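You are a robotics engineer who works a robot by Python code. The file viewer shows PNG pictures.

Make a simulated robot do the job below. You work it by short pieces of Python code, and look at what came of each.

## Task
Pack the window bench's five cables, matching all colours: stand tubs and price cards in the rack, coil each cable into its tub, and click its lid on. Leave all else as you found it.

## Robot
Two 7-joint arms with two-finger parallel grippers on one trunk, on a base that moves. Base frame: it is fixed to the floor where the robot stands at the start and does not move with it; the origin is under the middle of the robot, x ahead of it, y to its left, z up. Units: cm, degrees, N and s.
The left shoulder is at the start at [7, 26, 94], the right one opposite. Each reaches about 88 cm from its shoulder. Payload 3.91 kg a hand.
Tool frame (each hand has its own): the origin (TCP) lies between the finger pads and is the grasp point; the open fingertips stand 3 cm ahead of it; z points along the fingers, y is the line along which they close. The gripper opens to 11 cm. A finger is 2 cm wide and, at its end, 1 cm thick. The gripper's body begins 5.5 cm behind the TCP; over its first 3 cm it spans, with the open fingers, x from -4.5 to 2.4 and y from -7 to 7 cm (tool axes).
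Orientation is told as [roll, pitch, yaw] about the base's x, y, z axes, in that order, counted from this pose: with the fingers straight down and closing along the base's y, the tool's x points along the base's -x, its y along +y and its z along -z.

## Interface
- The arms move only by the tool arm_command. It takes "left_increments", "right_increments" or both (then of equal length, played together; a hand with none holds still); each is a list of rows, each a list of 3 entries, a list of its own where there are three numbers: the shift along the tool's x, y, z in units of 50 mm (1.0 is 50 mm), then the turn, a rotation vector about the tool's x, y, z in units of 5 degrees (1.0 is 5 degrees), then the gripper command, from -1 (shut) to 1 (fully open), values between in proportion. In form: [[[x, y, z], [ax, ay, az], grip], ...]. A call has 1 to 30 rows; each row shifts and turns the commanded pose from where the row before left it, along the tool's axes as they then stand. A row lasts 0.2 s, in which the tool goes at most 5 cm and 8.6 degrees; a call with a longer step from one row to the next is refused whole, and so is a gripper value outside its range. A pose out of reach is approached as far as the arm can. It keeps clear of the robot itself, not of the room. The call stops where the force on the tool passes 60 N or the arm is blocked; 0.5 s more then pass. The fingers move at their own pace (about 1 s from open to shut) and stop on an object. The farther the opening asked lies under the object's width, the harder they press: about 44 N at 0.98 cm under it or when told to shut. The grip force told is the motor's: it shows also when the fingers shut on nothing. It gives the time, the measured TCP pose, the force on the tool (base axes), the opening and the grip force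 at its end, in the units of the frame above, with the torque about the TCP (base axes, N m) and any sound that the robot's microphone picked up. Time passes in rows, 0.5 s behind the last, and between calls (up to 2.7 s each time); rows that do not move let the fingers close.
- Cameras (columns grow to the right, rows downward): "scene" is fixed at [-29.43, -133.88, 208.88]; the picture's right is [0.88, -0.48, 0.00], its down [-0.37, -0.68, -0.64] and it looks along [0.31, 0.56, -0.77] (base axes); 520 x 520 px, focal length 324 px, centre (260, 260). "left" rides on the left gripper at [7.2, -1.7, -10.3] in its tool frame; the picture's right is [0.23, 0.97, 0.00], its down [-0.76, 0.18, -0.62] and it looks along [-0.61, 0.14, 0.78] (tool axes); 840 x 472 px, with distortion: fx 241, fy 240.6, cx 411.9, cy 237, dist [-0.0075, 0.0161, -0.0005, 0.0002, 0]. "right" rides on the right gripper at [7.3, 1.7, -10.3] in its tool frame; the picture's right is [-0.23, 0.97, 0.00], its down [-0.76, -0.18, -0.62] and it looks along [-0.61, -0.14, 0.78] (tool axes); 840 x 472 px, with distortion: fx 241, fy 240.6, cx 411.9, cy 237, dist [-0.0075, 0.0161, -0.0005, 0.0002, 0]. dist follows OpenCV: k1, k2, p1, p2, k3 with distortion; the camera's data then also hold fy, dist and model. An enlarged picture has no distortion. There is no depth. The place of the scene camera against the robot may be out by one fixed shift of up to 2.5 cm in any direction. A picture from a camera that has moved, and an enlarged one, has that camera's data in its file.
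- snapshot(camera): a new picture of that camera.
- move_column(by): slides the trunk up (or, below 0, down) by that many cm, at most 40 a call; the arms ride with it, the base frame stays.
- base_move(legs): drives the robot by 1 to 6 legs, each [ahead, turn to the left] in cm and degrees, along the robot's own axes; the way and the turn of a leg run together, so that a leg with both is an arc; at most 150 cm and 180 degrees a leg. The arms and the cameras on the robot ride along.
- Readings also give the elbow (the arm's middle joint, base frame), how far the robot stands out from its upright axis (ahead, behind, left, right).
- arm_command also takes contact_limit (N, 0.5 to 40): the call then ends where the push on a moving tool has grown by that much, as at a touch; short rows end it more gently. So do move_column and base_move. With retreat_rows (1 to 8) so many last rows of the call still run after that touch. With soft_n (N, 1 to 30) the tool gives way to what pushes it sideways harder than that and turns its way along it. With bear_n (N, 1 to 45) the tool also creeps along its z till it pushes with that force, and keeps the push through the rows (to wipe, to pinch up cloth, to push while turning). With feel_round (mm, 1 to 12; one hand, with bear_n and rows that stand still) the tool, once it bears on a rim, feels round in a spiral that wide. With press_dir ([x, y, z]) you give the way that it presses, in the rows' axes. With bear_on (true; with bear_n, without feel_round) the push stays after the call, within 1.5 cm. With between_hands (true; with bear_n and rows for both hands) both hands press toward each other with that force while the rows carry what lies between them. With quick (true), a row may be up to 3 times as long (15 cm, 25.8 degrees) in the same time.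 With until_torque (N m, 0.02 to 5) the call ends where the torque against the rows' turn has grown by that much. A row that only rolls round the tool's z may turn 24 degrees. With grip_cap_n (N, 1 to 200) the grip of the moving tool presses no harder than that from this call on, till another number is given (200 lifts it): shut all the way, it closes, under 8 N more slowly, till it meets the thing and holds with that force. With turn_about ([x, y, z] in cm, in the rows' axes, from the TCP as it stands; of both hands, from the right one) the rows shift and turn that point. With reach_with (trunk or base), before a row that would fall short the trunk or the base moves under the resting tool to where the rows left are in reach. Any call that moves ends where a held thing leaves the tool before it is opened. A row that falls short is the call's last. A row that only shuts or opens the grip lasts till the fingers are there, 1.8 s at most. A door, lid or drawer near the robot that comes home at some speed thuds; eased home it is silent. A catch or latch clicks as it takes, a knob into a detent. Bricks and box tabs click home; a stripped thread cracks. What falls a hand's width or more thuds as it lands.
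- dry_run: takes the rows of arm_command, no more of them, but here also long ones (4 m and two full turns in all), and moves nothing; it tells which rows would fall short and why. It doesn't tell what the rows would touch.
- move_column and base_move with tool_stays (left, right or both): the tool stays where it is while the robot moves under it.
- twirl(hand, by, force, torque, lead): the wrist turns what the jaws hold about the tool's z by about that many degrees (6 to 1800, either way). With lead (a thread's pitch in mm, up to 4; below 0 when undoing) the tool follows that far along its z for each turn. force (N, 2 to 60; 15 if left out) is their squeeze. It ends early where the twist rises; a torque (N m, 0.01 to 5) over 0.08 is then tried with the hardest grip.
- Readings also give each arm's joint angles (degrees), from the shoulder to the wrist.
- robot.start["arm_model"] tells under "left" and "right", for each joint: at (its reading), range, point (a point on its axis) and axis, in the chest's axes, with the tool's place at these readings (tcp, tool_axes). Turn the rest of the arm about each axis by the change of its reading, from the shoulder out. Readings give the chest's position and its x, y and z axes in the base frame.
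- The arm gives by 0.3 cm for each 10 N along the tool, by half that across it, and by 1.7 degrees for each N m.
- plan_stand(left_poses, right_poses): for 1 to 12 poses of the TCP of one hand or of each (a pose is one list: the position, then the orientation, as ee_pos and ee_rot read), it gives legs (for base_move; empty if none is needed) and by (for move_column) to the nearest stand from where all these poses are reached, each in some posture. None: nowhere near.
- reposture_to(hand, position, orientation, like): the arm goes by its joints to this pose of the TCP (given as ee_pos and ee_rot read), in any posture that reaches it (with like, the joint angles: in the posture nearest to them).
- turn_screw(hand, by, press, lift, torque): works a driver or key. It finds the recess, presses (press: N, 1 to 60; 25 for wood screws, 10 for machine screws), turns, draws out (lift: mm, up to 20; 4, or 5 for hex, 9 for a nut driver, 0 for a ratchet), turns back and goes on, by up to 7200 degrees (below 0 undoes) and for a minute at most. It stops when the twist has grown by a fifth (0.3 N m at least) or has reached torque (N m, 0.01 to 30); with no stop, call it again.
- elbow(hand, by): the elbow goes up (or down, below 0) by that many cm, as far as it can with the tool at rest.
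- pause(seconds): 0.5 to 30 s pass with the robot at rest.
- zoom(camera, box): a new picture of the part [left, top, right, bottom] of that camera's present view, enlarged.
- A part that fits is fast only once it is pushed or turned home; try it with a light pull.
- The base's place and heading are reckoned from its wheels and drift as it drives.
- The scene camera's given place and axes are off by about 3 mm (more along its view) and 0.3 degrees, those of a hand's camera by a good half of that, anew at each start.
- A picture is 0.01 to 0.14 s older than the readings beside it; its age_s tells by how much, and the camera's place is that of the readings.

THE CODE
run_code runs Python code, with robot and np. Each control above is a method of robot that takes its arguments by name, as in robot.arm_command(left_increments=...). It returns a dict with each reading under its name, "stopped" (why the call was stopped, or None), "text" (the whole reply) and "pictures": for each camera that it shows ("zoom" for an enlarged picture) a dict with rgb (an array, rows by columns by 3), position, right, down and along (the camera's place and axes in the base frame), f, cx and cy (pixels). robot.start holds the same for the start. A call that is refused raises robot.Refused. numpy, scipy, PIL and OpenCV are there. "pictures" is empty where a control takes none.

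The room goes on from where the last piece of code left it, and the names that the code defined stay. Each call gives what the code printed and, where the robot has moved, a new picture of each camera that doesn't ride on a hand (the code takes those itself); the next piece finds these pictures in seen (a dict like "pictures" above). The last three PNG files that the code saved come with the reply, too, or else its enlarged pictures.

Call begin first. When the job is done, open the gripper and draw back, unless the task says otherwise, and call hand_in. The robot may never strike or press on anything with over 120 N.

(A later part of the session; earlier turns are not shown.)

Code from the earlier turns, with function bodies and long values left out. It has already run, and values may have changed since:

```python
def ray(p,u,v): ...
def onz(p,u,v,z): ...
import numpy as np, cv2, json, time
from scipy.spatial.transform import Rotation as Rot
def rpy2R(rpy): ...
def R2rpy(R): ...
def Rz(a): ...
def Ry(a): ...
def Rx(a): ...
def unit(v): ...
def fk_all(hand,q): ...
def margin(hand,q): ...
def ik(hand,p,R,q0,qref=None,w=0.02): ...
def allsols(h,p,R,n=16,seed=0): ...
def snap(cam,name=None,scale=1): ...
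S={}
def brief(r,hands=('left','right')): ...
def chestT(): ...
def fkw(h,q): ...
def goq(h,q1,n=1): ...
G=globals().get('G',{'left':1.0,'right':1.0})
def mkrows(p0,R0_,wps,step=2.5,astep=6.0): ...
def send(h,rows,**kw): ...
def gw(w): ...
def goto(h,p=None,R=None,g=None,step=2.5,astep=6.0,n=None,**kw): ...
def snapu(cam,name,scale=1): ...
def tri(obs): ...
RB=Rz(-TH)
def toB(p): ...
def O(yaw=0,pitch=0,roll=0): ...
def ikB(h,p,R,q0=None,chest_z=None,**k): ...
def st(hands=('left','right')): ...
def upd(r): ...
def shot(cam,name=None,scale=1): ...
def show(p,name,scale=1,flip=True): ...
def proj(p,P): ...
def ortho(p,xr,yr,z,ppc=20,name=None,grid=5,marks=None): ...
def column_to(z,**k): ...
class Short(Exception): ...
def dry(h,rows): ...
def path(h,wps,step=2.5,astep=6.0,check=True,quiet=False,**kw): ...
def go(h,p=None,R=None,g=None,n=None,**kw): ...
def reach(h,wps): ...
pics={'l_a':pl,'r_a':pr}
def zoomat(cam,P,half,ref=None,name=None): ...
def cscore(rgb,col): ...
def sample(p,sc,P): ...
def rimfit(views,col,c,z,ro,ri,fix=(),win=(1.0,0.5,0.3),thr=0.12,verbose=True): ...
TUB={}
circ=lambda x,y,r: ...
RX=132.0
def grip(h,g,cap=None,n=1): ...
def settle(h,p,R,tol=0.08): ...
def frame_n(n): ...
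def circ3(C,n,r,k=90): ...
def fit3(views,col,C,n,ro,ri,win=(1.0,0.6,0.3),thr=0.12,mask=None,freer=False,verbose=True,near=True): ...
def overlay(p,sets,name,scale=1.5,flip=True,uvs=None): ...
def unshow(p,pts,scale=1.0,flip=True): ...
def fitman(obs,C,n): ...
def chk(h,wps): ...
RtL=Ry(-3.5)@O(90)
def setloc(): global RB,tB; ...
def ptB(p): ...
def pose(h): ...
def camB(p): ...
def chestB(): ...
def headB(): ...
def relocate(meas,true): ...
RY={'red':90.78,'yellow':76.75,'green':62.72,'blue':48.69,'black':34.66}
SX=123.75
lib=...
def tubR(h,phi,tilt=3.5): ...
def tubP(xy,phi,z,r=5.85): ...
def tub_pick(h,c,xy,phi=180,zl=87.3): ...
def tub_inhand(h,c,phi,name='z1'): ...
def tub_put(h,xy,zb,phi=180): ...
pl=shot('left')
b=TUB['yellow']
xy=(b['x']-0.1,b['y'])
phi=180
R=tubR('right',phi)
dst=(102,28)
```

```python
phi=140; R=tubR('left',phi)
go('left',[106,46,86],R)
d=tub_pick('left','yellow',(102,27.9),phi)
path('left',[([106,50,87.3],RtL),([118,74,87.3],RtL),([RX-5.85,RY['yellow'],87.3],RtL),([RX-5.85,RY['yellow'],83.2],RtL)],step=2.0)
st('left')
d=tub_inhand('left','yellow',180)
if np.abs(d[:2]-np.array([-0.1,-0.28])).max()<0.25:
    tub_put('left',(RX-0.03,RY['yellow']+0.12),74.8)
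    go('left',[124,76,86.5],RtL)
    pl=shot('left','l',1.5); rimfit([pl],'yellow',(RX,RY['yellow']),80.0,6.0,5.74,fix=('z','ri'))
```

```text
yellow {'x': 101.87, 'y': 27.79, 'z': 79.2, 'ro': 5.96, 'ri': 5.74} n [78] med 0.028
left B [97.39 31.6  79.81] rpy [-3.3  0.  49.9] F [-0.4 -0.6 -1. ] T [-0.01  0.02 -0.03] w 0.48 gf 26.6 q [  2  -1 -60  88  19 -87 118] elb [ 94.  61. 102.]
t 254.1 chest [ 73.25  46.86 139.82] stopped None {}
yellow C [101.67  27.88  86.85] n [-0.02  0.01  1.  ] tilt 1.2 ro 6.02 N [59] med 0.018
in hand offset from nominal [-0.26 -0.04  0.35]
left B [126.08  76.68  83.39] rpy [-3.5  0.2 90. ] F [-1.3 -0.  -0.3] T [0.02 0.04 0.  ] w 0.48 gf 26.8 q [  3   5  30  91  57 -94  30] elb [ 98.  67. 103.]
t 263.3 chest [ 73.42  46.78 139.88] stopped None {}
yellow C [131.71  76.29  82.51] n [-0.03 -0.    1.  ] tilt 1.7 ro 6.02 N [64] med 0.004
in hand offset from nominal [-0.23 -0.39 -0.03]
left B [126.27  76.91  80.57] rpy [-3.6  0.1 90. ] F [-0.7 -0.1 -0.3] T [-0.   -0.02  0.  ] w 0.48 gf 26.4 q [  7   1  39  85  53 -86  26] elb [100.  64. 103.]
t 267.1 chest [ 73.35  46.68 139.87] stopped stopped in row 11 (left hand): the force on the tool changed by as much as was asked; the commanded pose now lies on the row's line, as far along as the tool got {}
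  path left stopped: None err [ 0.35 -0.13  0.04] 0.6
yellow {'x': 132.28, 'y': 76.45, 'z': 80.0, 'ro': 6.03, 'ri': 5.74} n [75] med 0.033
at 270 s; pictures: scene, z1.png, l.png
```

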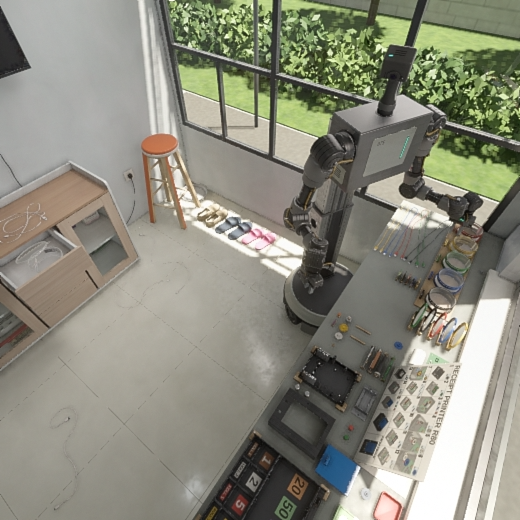

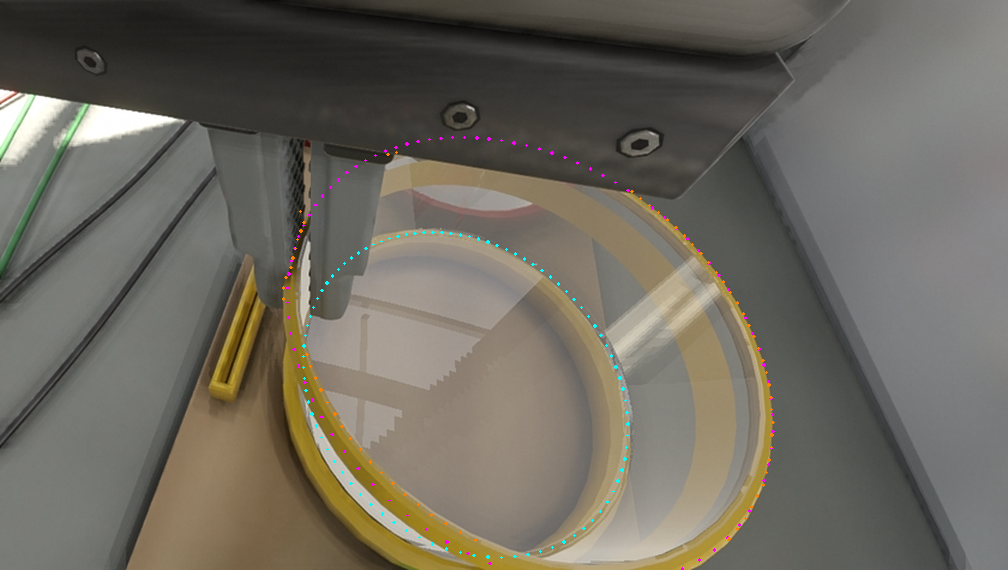

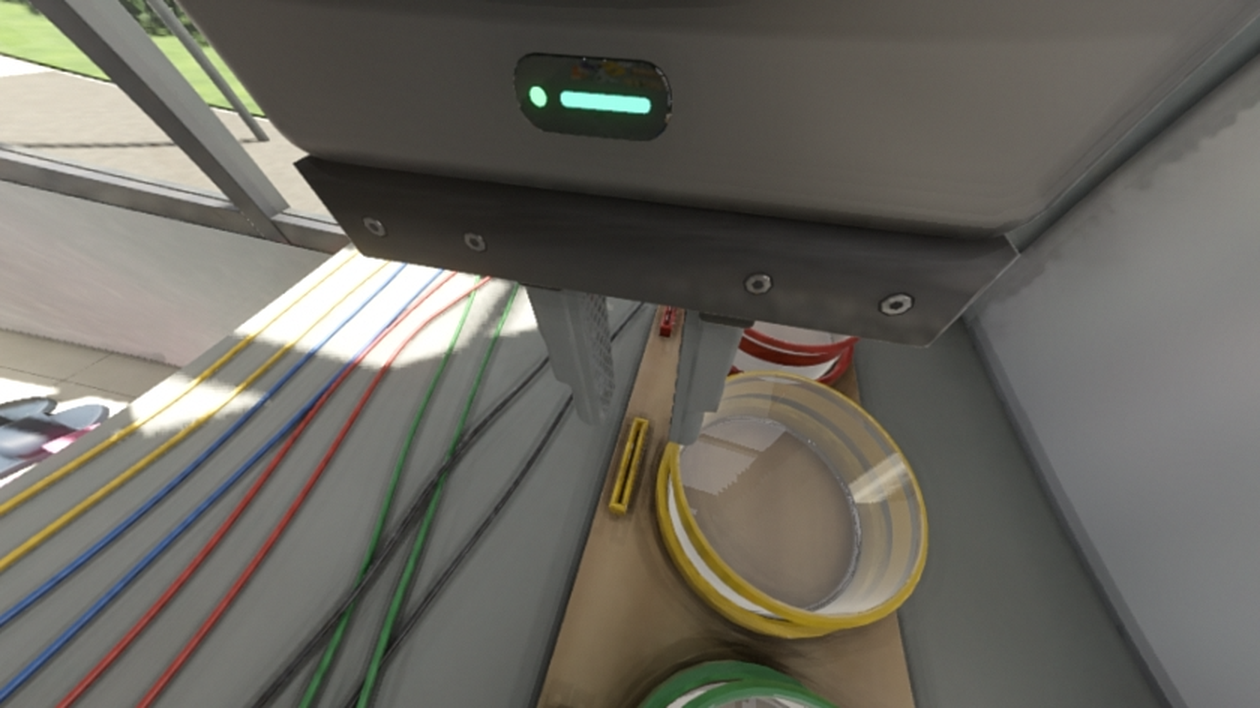

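```python
go('left',[116,52,85],O(30),g=gw(9.5))
go('left',[114,41.2,84.5],O(0))
pl=shot('left'); pics['cardsA']=zoomat('left',[115,39.5,77.5],130,pl,'z1')
go('left',[116,39.5,85],O(90))
pl=shot('left'); pics['cardsB']=zoomat('left',[115,39.5,77.0],150,pl,'z2')
st('left')
```

```text
path left stopped: None err [-0.6  -0.16  0.2 ] 0.5
  path left stopped: None err [0.21 0.2  0.18] 0.2
left B [116.21  39.7   85.18] rpy [-0.   0.2 90. ] F [-0.2  0.7  0.1] T [ 0.   -0.01  0.02] w 9.46 gf 0.1 q [  12    4  -45   90   65 -103   96] elb [102.  61. 103.]
t 278.0 chest [ 73.38  46.85 139.74] stopped None {}
at 278 s; pictures: scene, z1.png, z2.png
```

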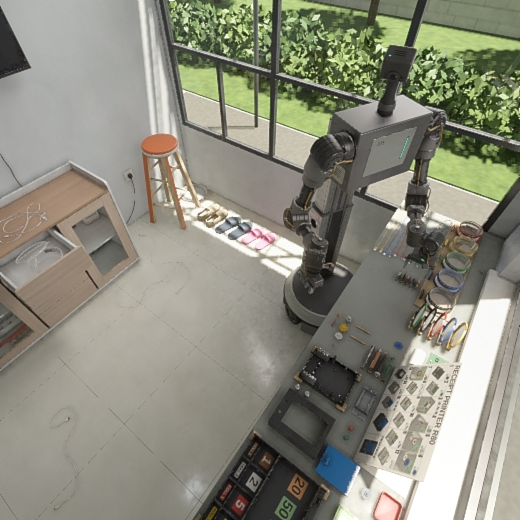

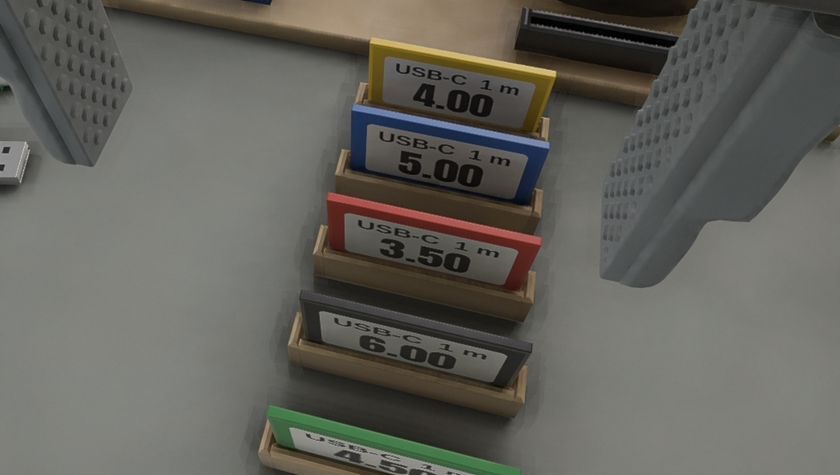

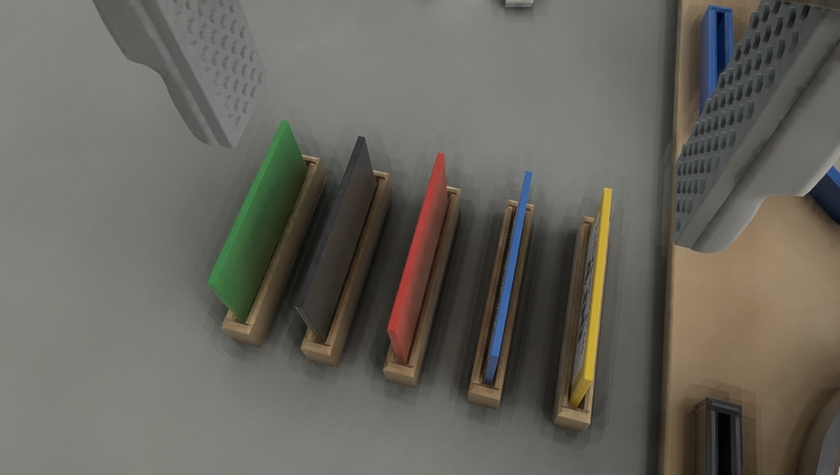

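```python
A_={'yellow':((372,40),(555,73)),'blue':((353,105),(548,143)),'red':((329,195),(541,239)),'black':((302,293),(531,346)),'green':((270,408),(520,470))}
B_={'green':((285,122),(213,285)),'black':((361,138),(301,307)),'red':((441,155),(393,331)),'blue':((528,172),(495,347)),'yellow':((607,189),(589,376))}
pa,pb=pics['cardsA'],pics['cardsB']
CARD={}
for c in A_:
    P=[tri([(pa,*unshow(pa,A_[c][i])[0]),(pb,*unshow(pb,B_[c][i])[0])]) for i in (0,1)]
    print(c,P[0],P[1],'len',np.linalg.norm(P[0][0]-P[1][0]).round(2))
    CARD[c]=(P[0][0]+P[1][0])/2
print(CARD)
for c in A_:
    print(c,[onz(pa,*unshow(pa,A_[c][i])[0],77.3) for i in (0,1)],[onz(pb,*unshow(pb,B_[c][i])[0],77.3) for i in (0,1)])
```

```text
yellow (array([120.03,  41.64,  78.08]), [0.03, 0.03]) (array([120.05,  36.69,  78.08]), [0.02, 0.02]) len 4.95
blue (array([117.79,  41.65,  78.13]), [0.05, 0.05]) (array([117.75,  36.75,  78.24]), [0.0, 0.0]) len 4.9
red (array([115.23,  41.65,  78.04]), [0.05, 0.05]) (array([115.26,  36.65,  78.02]), [0.06, 0.06]) len 5.0
black (array([112.79,  41.65,  78.07]), [0.05, 0.05]) (array([112.82,  36.68,  77.99]), [0.05, 0.05]) len 4.98
green (array([110.39,  41.66,  78.08]), [0.06, 0.06]) (array([110.43,  36.68,  78.01]), [0.06, 0.06]) len 4.98
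{'yellow': array([120.04,  39.16,  78.08]), 'blue': array([117.77,  39.2 ,  78.18]), 'red': array([115.24,  39.15,  78.03]), 'black': array([112.81,  39.16,  78.03]), 'green': array([110.41,  39.17,  78.04])}
yellow [array([120.67,  41.78,  77.3 ]), array([120.68,  36.58,  77.3 ])] [array([120.11,  42.02,  77.3 ]), array([120.14,  36.86,  77.3 ])]
blue [array([118.37,  41.81,  77.3 ]), array([118.36,  36.61,  77.3 ])] [array([117.77,  42.04,  77.3 ]), array([117.75,  36.99,  77.3 ])]
red [array([115.63,  41.8 ,  77.3 ]), array([115.65,  36.59,  77.3 ])] [array([115.1,  42. ,  77.3]), array([115.12,  36.78,  77.3 ])]
black [array([113.09,  41.8 ,  77.3 ]), array([113.09,  36.61,  77.3 ])] [array([112.55,  42.01,  77.3 ]), array([112.6,  36.8,  77.3])]
green [array([110.58,  41.82,  77.3 ]), array([110.61,  36.62,  77.3 ])] [array([110.04,  42.02,  77.3 ]), array([110.1 ,  36.81,  77.3 ])]
at 278 s; pictures: none, as the robot has not moved
```

```python
lib += r'''
def rect(x,y,z,lx,ly,k=12):
    t=np.linspace(-1,1,k); o=np.ones(k)
    return np.vstack([np.c_[x+lx/2*o,y+ly/2*t,z*o],np.c_[x-lx/2*o,y+ly/2*t,z*o],np.c_[x+lx/2*np.array([-1,0,1]),np.full(3,y+ly/2),np.full(3,z)],np.c_[x+lx/2*np.array([-1,0,1]),np.full(3,y-ly/2),np.full(3,z)]])
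def precise(h,p,R,tol=0.1,tries=3,**k):
    go(h,p,R,quiet=True,**k)
    for i in range(tries):
        p1,R1=pose(h); er=np.degrees(np.linalg.norm(Rot.from_matrix(R1.T@R).as_rotvec()))
        if np.linalg.norm(p1-np.array(p))<tol and er<0.4: break
        go(h,p,R,quiet=True)
def card_pick(c):
    h='left'; R=O(90); x,y=CARD[c][:2]
    go(h,[x,y,84],R,g=gw(1.1)); precise(h,[x-0.05,y,81.8],R)
    r=go(h,[x-0.03,y,79.5],R,step=0.5,contact_limit=3)
    if r['stopped']: raise Exception('touch')
    precise(h,[x,y,79.5],R)
    grip(h,-1,cap=20,n=2); st(h); p,_=pose(h)
    off=np.array([0,y-p[1],74.0-p[2]])
    go(h,[p[0],p[1],81.5],R,step=0.5,contact_limit=5); go(h,[p[0],p[1],85],R)
    return off
def card_hover(c,off,dx=0,dy=0):
    h='left'; R=O(90)
    path(h,[([120,RY[c],85],R),([SX+dx,RY[c]-off[1]+dy,84],R)],step=2.5,quiet=True)
    precise(h,[SX+dx,RY[c]-off[1]+dy,76.35-off[2]],R,step=1); st(h)
    p,_=pose(h); z=zoomat(h,[SX,RY[c]-0.5,77.3],70)
    overlay(z,[rect(SX,RY[c],76.0,0.87,5.7),rect(p[0],p[1]+off[1],p[2]+off[2],0.2,5.0),rect(p[0],p[1]+off[1],p[2]+off[2]+4,0.2,5.0)],'z1')
    return z
'''
exec(lib)
CARD['blue'][:2]=[117.7,39.17]
off=card_pick('green'); print(off)
z=card_hover('green',off)
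```

```text
left B [110.63  39.28  79.58] rpy [ 0.3 -0.3 90. ] F [-0.   0.1  0.9] T [ 0.02 -0.   -0.01] w 0.09 gf 20.2 q [  3  -4 -38  84  62 -89  93] elb [ 94.  59. 102.]
t 286.6 chest [ 73.38  46.85 139.74] stopped None {}
[ 0.   -0.11 -5.58]
left B [123.79  62.84  81.9 ] rpy [ 0.1 -0.2 89.9] F [-1.4 -1.  -0.2] T [ 0.02 -0.03  0.01] w 0.09 gf 20.5 q [  1   5   2  92  62 -96  53] elb [ 97.  67. 102.]
t 292.6 chest [ 73.42  46.84 139.81] stopped None {}
at 293 s; pictures: scene, z1.png
```

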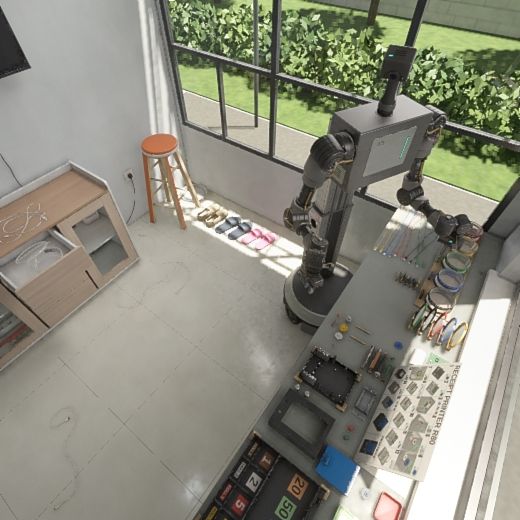

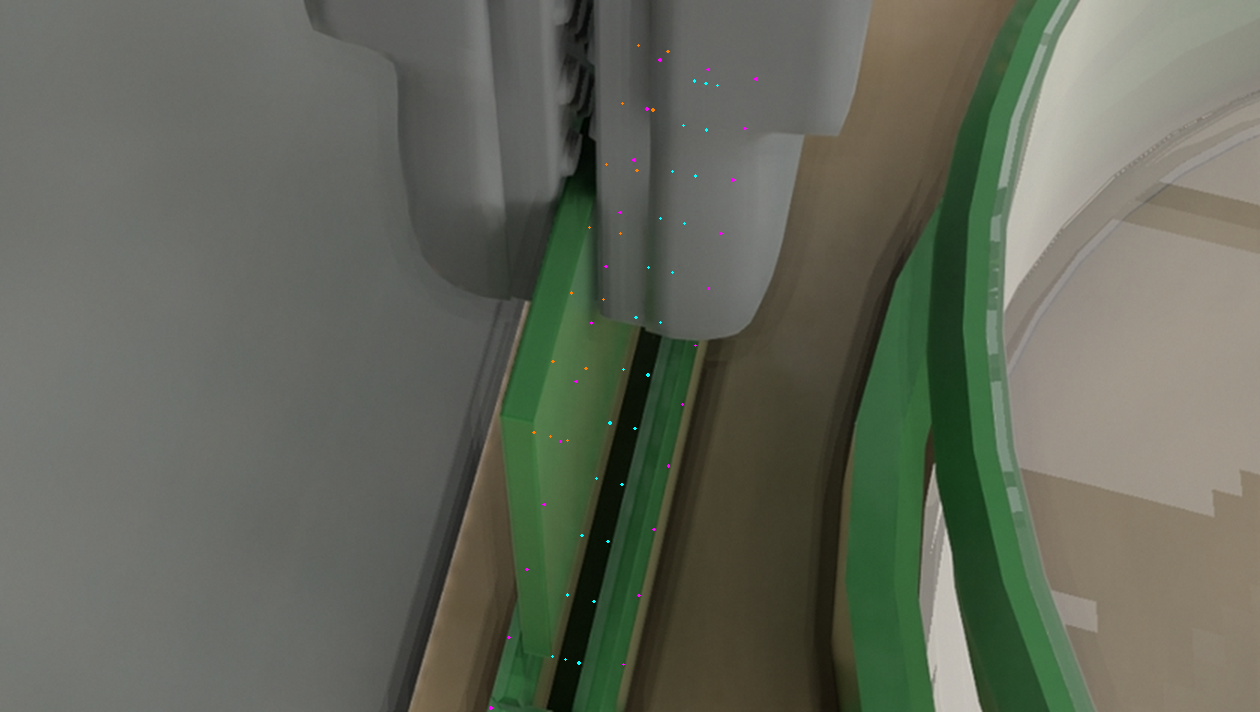

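```python
lib += r'''
def card_look(c,off,bias=-0.2):
    h='left'; p,_=pose(h); z=zoomat(h,[SX,RY[c]-1.3,76.8],75)
    overlay(z,[rect(SX,RY[c],76.0,0.87,5.7),rect(p[0]+bias,p[1]+off[1],p[2]+off[2],0.2,5.0)],'z1')
    return z
'''
exec(lib)
precise('left',[SX+0.22,RY['green']-off[1],76.25-off[2]],O(90),tol=0.07); st('left')
z=card_look('green',off)
```

```text
left B [124.09  62.88  81.75] rpy [-0.4 -0.4 89.8] F [ 0.4 -0.   0.1] T [-0.02  0.   -0.01] w 0.09 gf 20.7 q [  1   4   3  90  62 -94  53] elb [ 97.  66. 102.]
t 294.9 chest [ 73.41  46.88 139.81] stopped None {}
at 295 s; pictures: scene, z1.png
```

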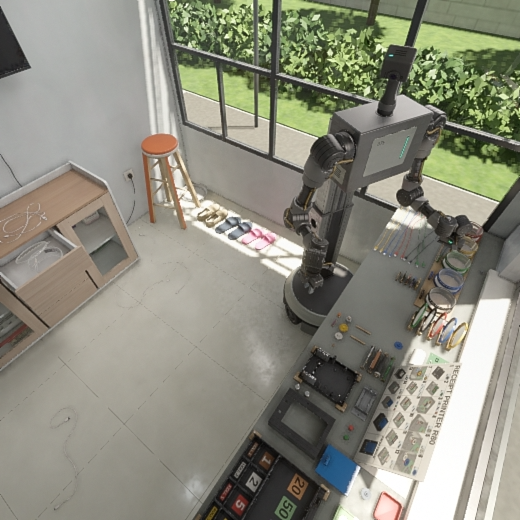

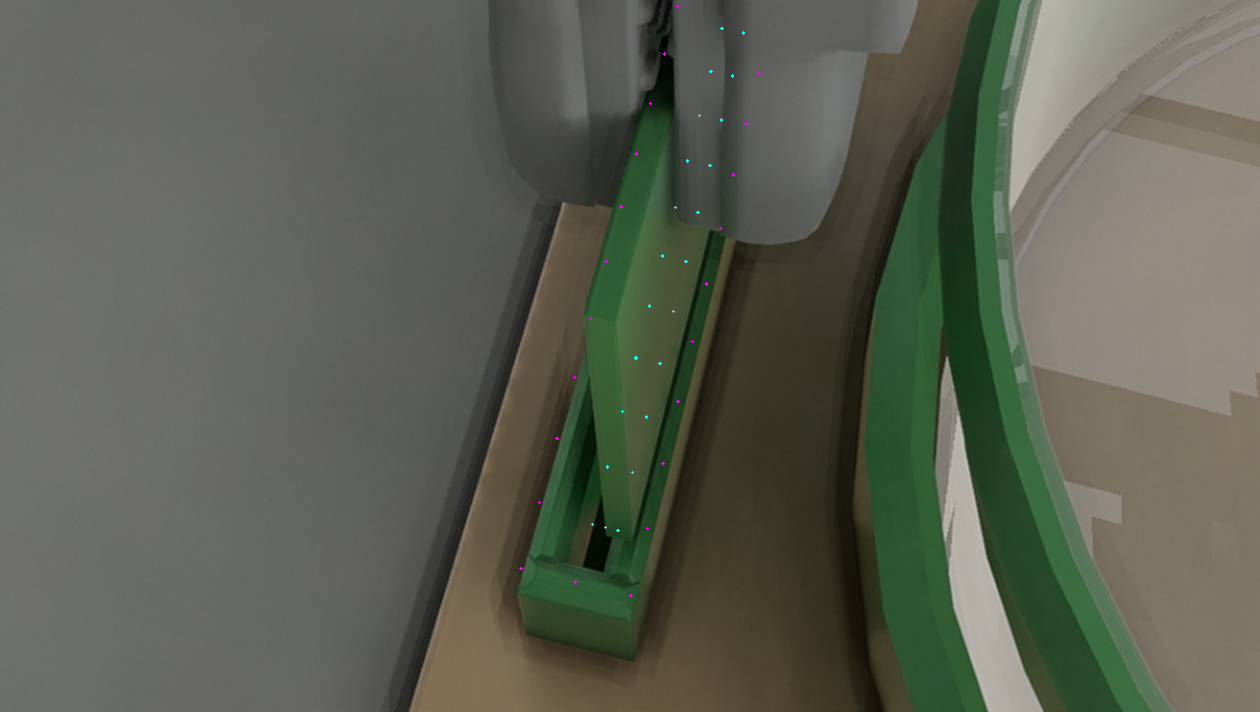

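```python
lib += r'''
def rel(h,d,n=1,**k):
    p,R=pose(h); return go(h,p+np.array(d,float),R,n=n,quiet=True,check=False,**k)
'''
exec(lib)
rel('left',[-0.17,-0.08,0],n=2); st('left')
z=card_look('green',off,-0.15)
```

```text
left B [123.86  62.67  81.61] rpy [-0.4 -0.4 89.8] F [ 0.3 -0.6 -0.1] T [-0.01 -0.    0.06] w 0.09 gf 20.5 q [  1   4   2  91  62 -94  53] elb [ 97.  66. 102.]
t 295.7 chest [ 73.4   46.87 139.81] stopped None {}
at 296 s; pictures: scene, z1.png
```

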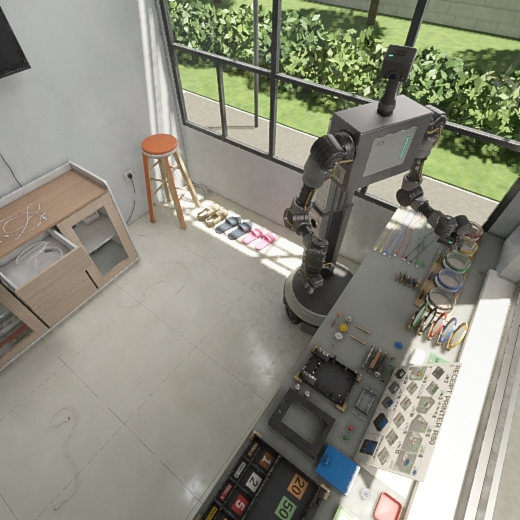

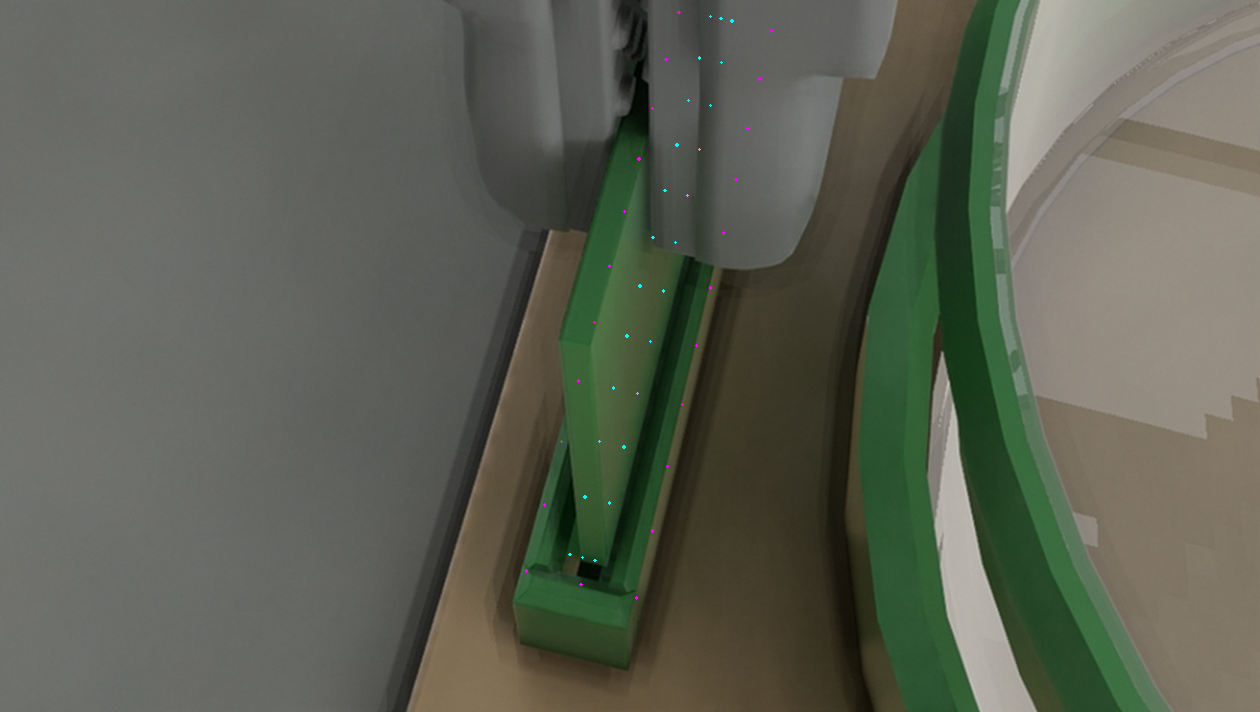

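```python
r=rel('left',[0,0,-1.7],step=0.15,contact_limit=3); st('left')
p,_=pose('left'); print('card bottom',p[2]+off[2])
z=card_look('green',off,-0.15)
```

```text
left B [123.87  62.63  81.43] rpy [-0.4 -0.4 89.8] F [-0.6 -1.  -0.4] T [ 0.01 -0.04 -0.02] w 0.09 gf 20.9 q [  1   4   3  90  62 -94  53] elb [ 97.  66. 102.]
t 296.9 chest [ 73.4   46.88 139.81] stopped stopped in row 3 (left hand): the force on the tool changed by as much as was asked; the commanded pose now lies on the row's line, as far along as the tool got {}
card bottom 75.85000000000001
at 297 s; pictures: scene, z1.png
```

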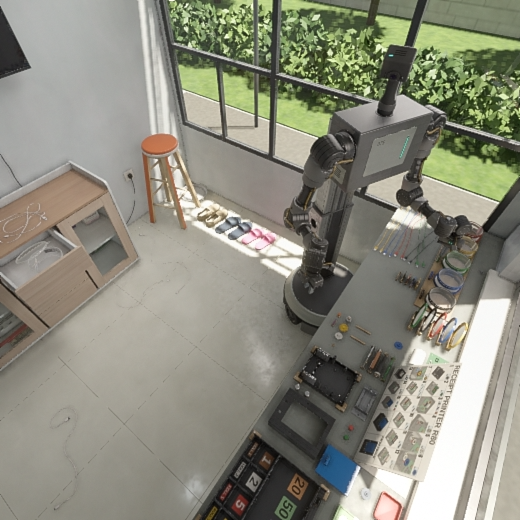

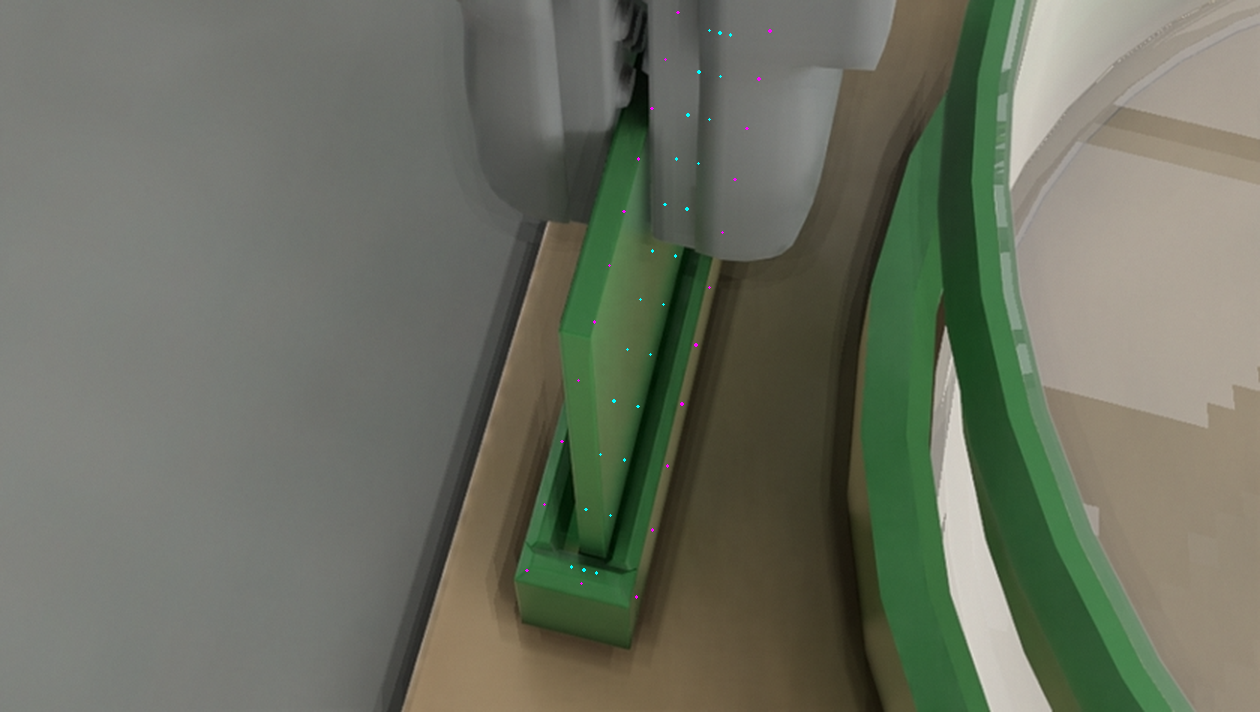

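```python
rel('left',[0,0.15,0.05],n=2)
r=rel('left',[0,0,-1.5],step=0.15,contact_limit=3); st('left')
p,_=pose('left'); print('card bottom',p[2]+off[2])
z=card_look('green',off,-0.15)
```

```text
left B [123.85  62.74  81.46] rpy [-0.4 -0.2 90. ] F [-0.4 -0.1 -0.6] T [0.01 0.   0.03] w 0.09 gf 20.2 q [  1   4   3  90  62 -94  52] elb [ 97.  66. 102.]
t 298.4 chest [ 73.39  46.88 139.8 ] stopped stopped in row 3 (left hand): the force on the tool changed by as much as was asked; the commanded pose now lies on the row's line, as far along as the tool got {}
card bottom 75.88
at 298 s; pictures: scene, z1.png
```

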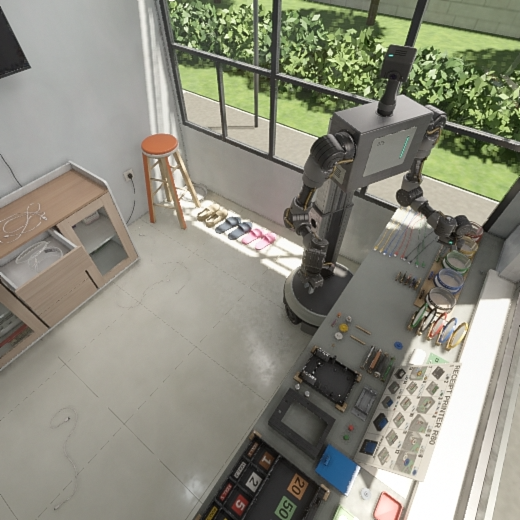

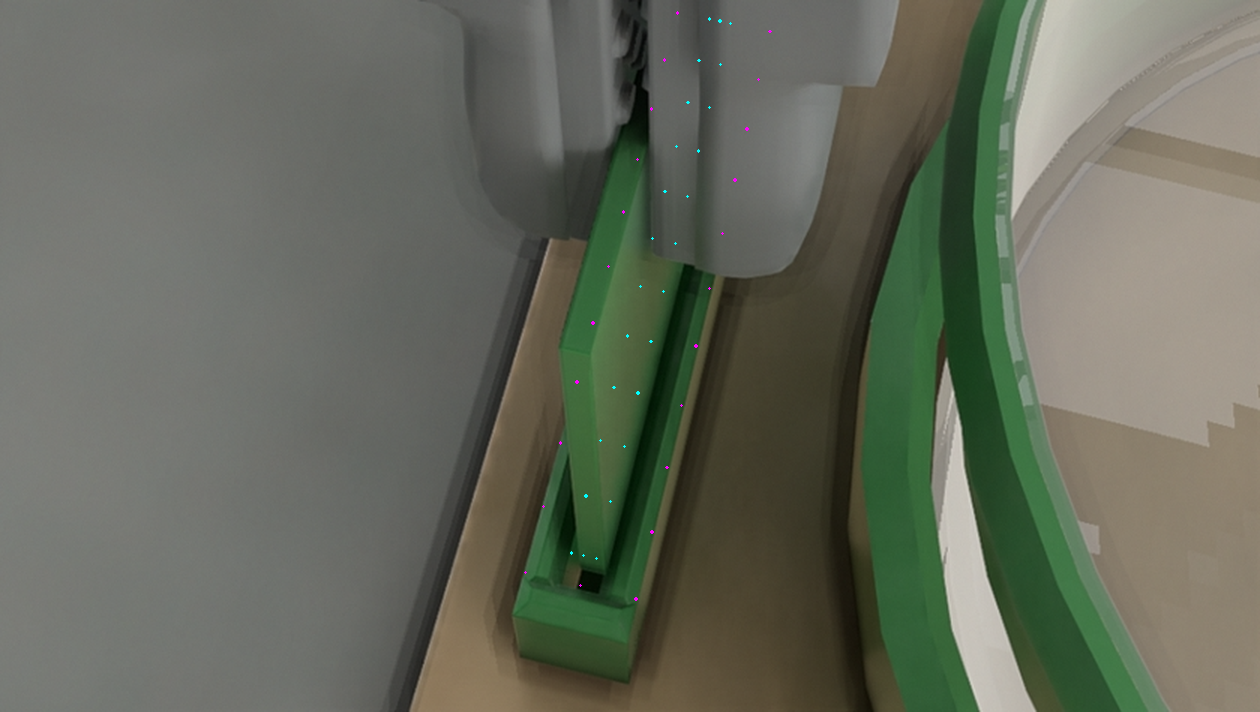

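```python
r=rel('left',[0,0,-0.2],n=2); 
r=upd(robot.pause(seconds=1)); st('left')
p,_=pose('left'); print('card bottom',p[2]+off[2])
z=card_look('green',off,-0.15)
```

```text
left B [123.85  62.7   81.32] rpy [-0.2 -0.3 89.8] F [-1.  -2.2  0.8] T [-0.13  0.01  0.05] w 0.09 gf 20.7 q [  2   4   4  90  62 -94  52] elb [ 97.  66. 102.]
t 300.0 chest [ 73.28  46.71 139.79] stopped None {}
card bottom 75.74
at 300 s; pictures: scene, z1.png
```

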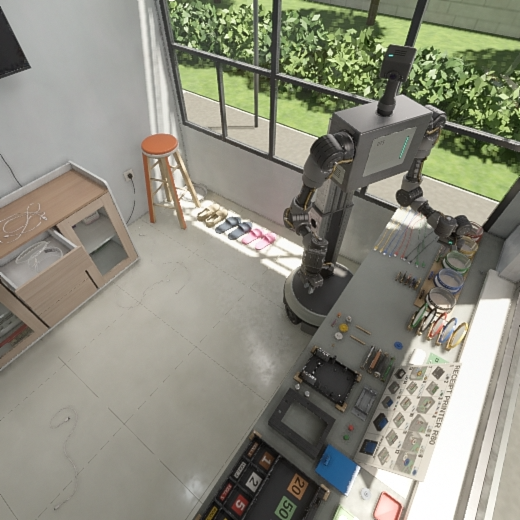

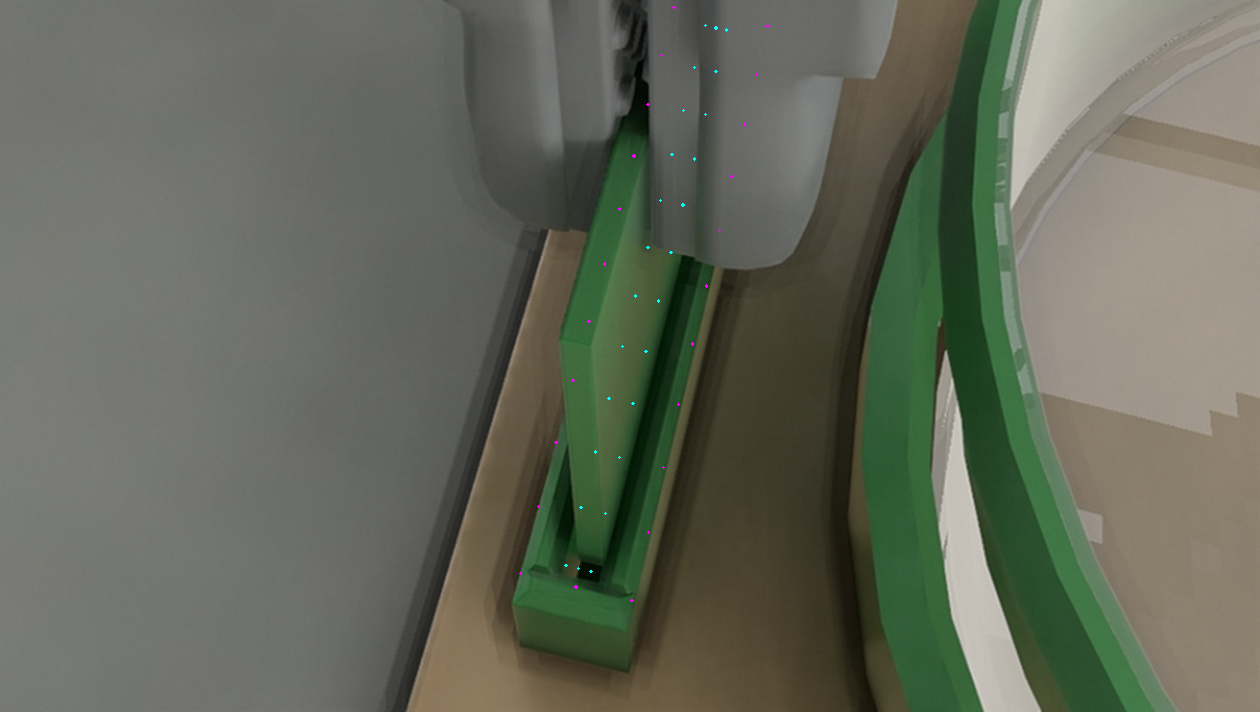

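```python
rel('left',[-0.02,-0.06,0],n=1)
r=rel('left',[0,0,-1.3],step=0.15,contact_limit=8); st('left')
p,_=pose('left'); print('card bottom',p[2]+off[2])
z=card_look('green',off,-0.15)
```

```text
left B [124.04  62.86  80.42] rpy [-0.4 -0.4 89.9] F [ 1.  -0.3  0. ] T [-0.01  0.    0.  ] w 0.09 gf 20.3 q [  2   1   7  88  60 -91  50] elb [ 97.  64. 102.]
t 302.9 chest [ 73.43  46.81 139.89] stopped stopped in row 9 (left hand): the force on the tool changed by as much as was asked; the commanded pose now lies on the row's line, as far along as the tool got {}
card bottom 74.84
at 303 s; pictures: scene, z1.png
```

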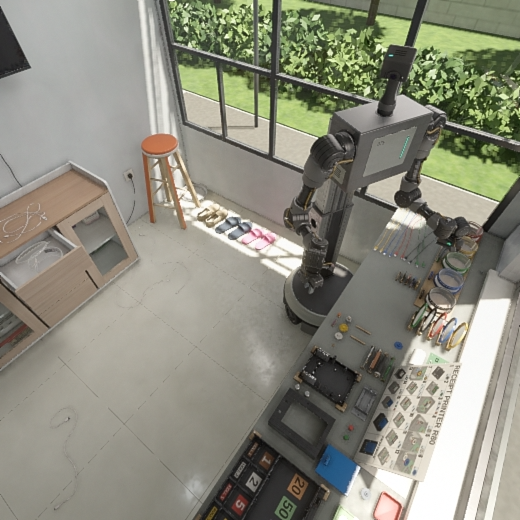

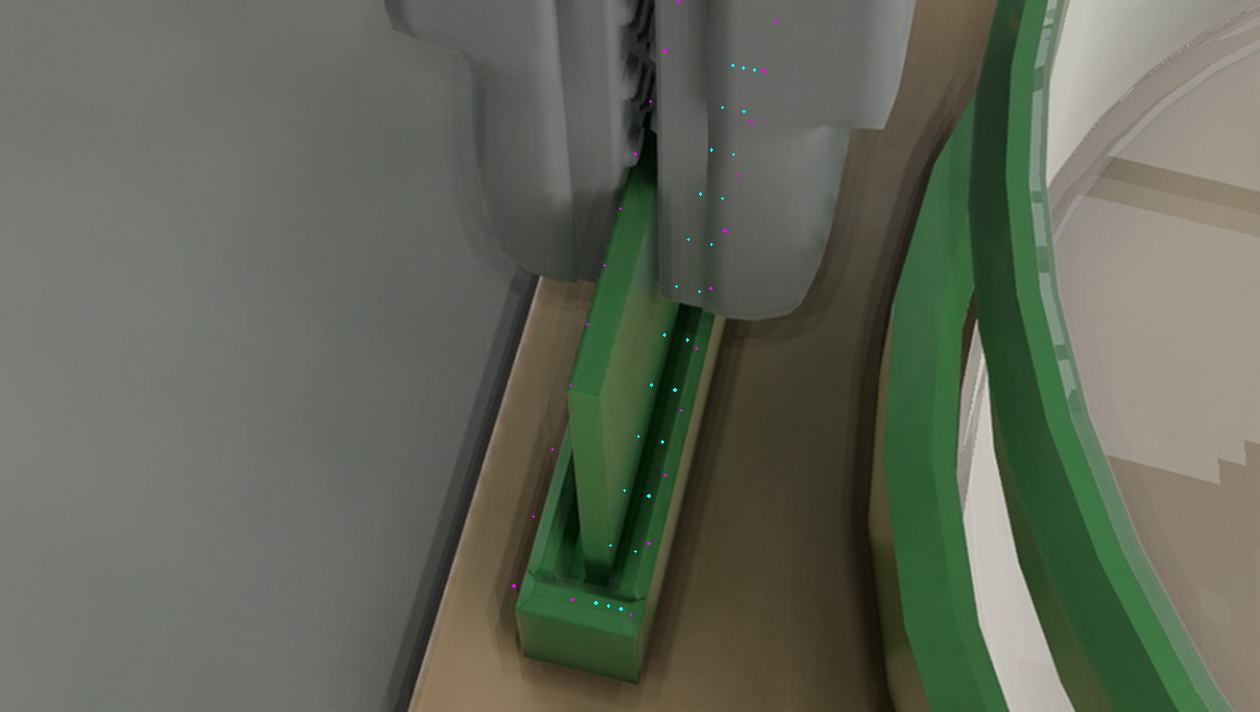

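```python
lib += r'''
EST=globals().get('EST',{})
def mpose(h): return ptB(S[h+'_ee_pos']), RB@rpy2R(S[h+'_ee_rot'])
def pose(h):
    pm,Rm=mpose(h)
    if h in EST:
        p,R,k=EST[h]
        if np.linalg.norm(p-pm)<0.45 and np.degrees(np.linalg.norm(Rot.from_matrix(R.T@Rm).as_rotvec()))<1.2: return p.copy(),R.copy()
        del EST[h]
    return pm,Rm
def send(h,rows,**kw):
    r=None
    for i in range(0,len(rows),30):
        p,R=pose(h); k=EST[h][2] if h in EST else 1
        r=upd(robot.arm_command(**{h+'_increments':rows[i:i+30]},**kw))
        G[h]=rows[min(i+29,len(rows)-1)][2]
        if r['stopped'] or any(x in kw for x in ('bear_n','soft_n','turn_about','reach_with')) or 'out of reach' in r['text']:
            EST.pop(h,None)
            if r['stopped'] or 'out of reach' in r['text']: break
            continue
        for d,a,g in rows[i:i+30]:
            p=p+R@np.array(d)*5; R=R@Rot.from_rotvec(np.radians(np.array(a)*5)).as_matrix()
        pm,Rm=mpose(h); gain=max(1/(k+1),0.3)
        if np.linalg.norm(pm-p)>0.6: gain=1; k=0
        EST[h]=(p+gain*(pm-p),R@Rot.from_rotvec(gain*Rot.from_matrix(R.T@Rm).as_rotvec()).as_matrix(),k+1)
    return r
def column_to(z,**k):
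    by=z-S['chest position'][2]
    if abs(by)>0.3:
        EST.clear(); return upd(robot.move_column(by=float(by),**k))
def card_release():
    grip('left',gw(0.85),n=2); rel('left',[0,0,2.2],step=0.7); rel('left',[-1,0,2.5])
def card_hover(c,off,dx=0.15,dy=-0.05):
    h='left'; R=O(90)
    path(h,[([120,RY[c],85],R),([SX+dx,RY[c]-off[1]+dy,84],R)],step=2.5,quiet=True)
    go(h,[SX+dx,RY[c]-off[1]+dy,83],R,quiet=True)
    precise(h,[SX+dx,RY[c]-off[1]+dy,76.2-off[2]],R,step=0.7,tol=0.06,tries=2); st(h)
    return card_look(c,off,-0.12)
'''
exec(lib)
card_release()
off=card_pick('black'); print(off)
z=card_hover('black',off)
```

```text
left B [112.84  39.1   79.5 ] rpy [ 0.1  0.1 90. ] F [0.3 0.4 0.1] T [-0.01 -0.02 -0.02] w 0.09 gf 20.6 q [  4  -5 -32  82  56 -87  94] elb [ 95.  59. 103.]
t 311.6 chest [ 73.43  46.83 139.79] stopped None {}
[ 0.    0.06 -5.5 ]
left B [123.91  34.56  81.69] rpy [-0.1 -0.  90. ] F [ 0.3 -0.3 -0.2] T [ 0.    0.   -0.03] w 0.09 gf 20.4 q [ 18  -8 -20  68  32 -87 107] elb [102.  53. 105.]
t 318.1 chest [ 73.46  46.83 139.82] stopped None {}
at 318 s; pictures: scene, z1.png
```

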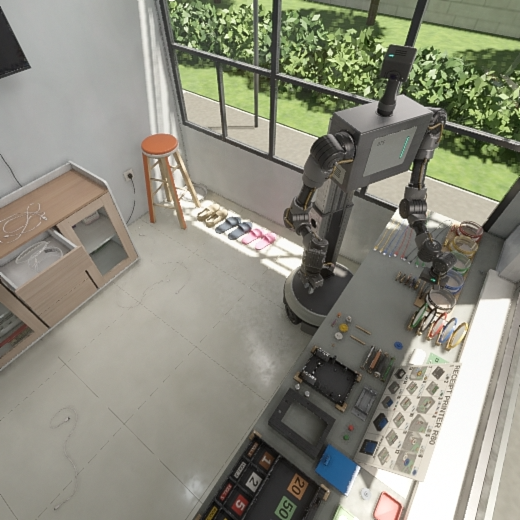

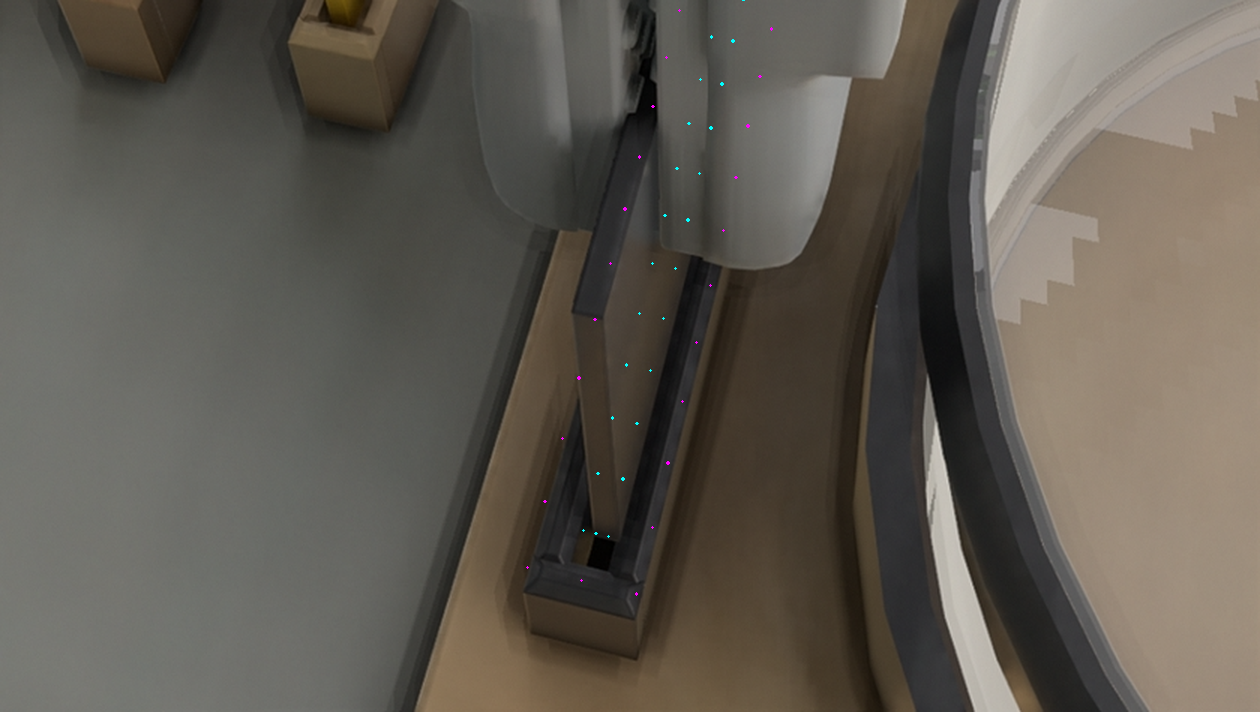

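```python
lib += r'''
def card_in(c,off,dx=0,dy=0):
    rel('left',[dx,dy,0],n=1)
    r=rel('left',[0,0,-1.75],step=0.15,contact_limit=8); st('left')
    p,_=pose('left'); b=p[2]+off[2]; print('card bottom',round(b,2))
    return b<75.05
'''
exec(lib)
if card_in('black',off,-0.03,-0.1):
    card_release()
    off=card_pick('red'); print(off)
    z=card_hover('red',off,0.12,-0.13)
else: card_look('black',off)
```

```text
left B [123.79  34.5   81.48] rpy [-0.3 -0.1 89.7] F [0.7 0.3 0.5] T [ 0.03 -0.01  0.01] w 0.09 gf 20.8 q [ 18  -8 -19  67  28 -86 110] elb [102.  53. 105.]
t 320.3 chest [ 73.42  46.84 139.8 ] stopped stopped in row 6 (left hand): the force on the tool changed by as much as was asked; the commanded pose now lies on the row's line, as far along as the tool got {}
card bottom 75.98
at 320 s; pictures: scene, z1.png
```

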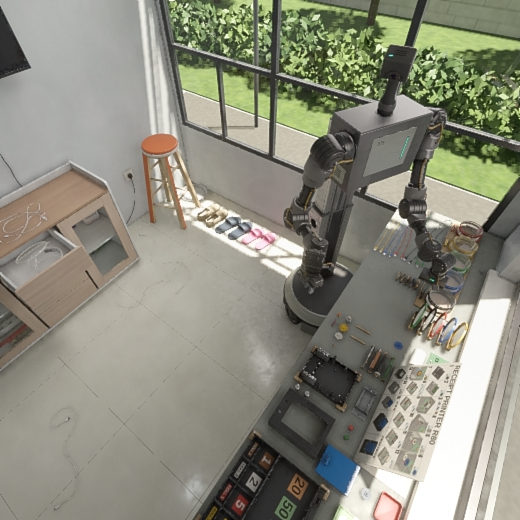

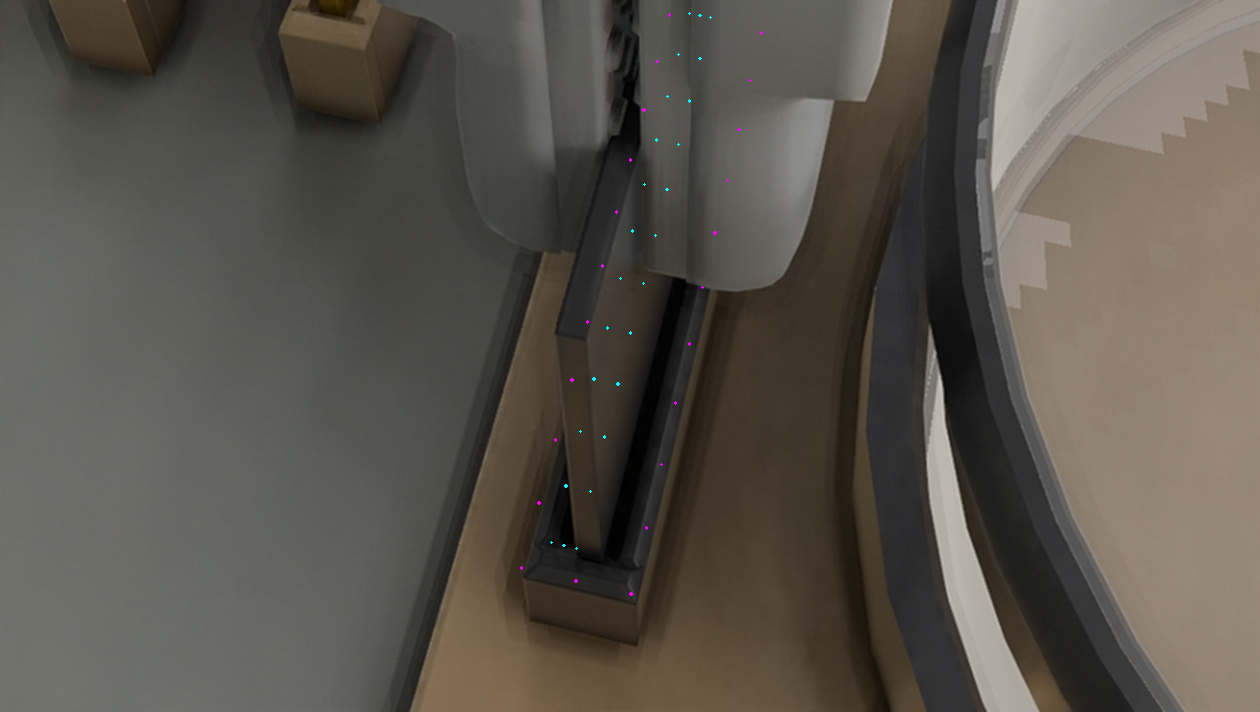

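```python
lib += r'''
def FT(h): return toB(S[h+'_ft_force']), toB(S[h+'_torque'])
def card_in(c,off,dx=0,dy=0,tries=14):
    h='left'
    if dx or dy: rel(h,[dx,dy,0],n=1)
    for i in range(tries):
        p,_=pose(h); b=p[2]+off[2]
        if b<75.65: break
        rel(h,[0,0,-0.18],n=1); upd(robot.pause(seconds=0.6)); F,T=FT(h); p,_=pose(h)
        ry=(T[0]-0.055*F[1])/max(F[2],1)*100
        print('  b %.2f F %s T %s ry %.1f'%(p[2]+off[2],F.round(1),T,ry))
        if np.linalg.norm(F)>2.5:
            d=np.zeros(3)
            if abs(F[0])>1.2: d[0]=np.sign(F[0])*0.07
            if abs(F[1])>1.2: d[1]=np.sign(F[1])*0.07
            elif abs(ry)>1.2: d[1]=-np.sign(ry)*0.09
            if F[2]>3: d[2]=0.18
            rel(h,d,n=1)
    else: return False
    r=rel(h,[0,0,74.45-b],step=0.15,contact_limit=8); st(h)
    p,_=pose(h); b=p[2]+off[2]; print('card bottom',round(b,2))
    return b<75.05
'''
exec(lib)
if card_in('black',off,0.03,0.1):
    card_release()
    off=card_pick('red'); print(off)
    z=card_hover('red',off,0.12,-0.05)
else: card_look('black',off)
```

```text
b 75.76 F [-0.8  1.8  5.2] T [-0.03  0.06 -0.02] ry -2.4
  b 75.79 F [-1.3 -0.   2.5] T [ 0.05  0.02 -0.02] ry 1.8
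  b 75.64 F [-0.   0.1  0.1] T [0.03 0.02 0.04] ry 2.4
left B [123.77  34.49  80.22] rpy [-0.2 -0.1 89.9] F [0.3 1.  1.5] T [ 0.02 -0.01  0.  ] w 0.09 gf 20.4 q [ 18  -8 -18  65  24 -84 113] elb [102.  53. 105.]
t 327.9 chest [ 73.4   46.74 139.86] stopped stopped in row 8 (left hand): the force on the tool changed by as much as was asked; the commanded pose now lies on the row's line, as far along as the tool got {}
card bottom 74.72
left B [115.28  39.2   79.5 ] rpy [-0.   0.1 90.1] F [ 0.8 -0.1  0.5] T [-0.01 -0.06 -0.04] w 0.08 gf 21.1 q [  4  -3 -27  84  31 -88 114] elb [ 96.  60. 102.]
t 335.7 chest [ 73.45  46.72 139.86] stopped None {}
[ 0.   -0.05 -5.5 ]
left B [123.9   90.78  81.69] rpy [-0.1  0.1 89.9] F [ 0.3 -0.1 -0.3] T [ 0.01 -0.02 -0.01] w 0.08 gf 21.7 q [  5   9  58  80  27 -91  31] elb [101.  71. 104.]
t 344.4 chest [ 73.21  46.8  139.94] stopped None {}
at 344 s; pictures: scene, z1.png
```

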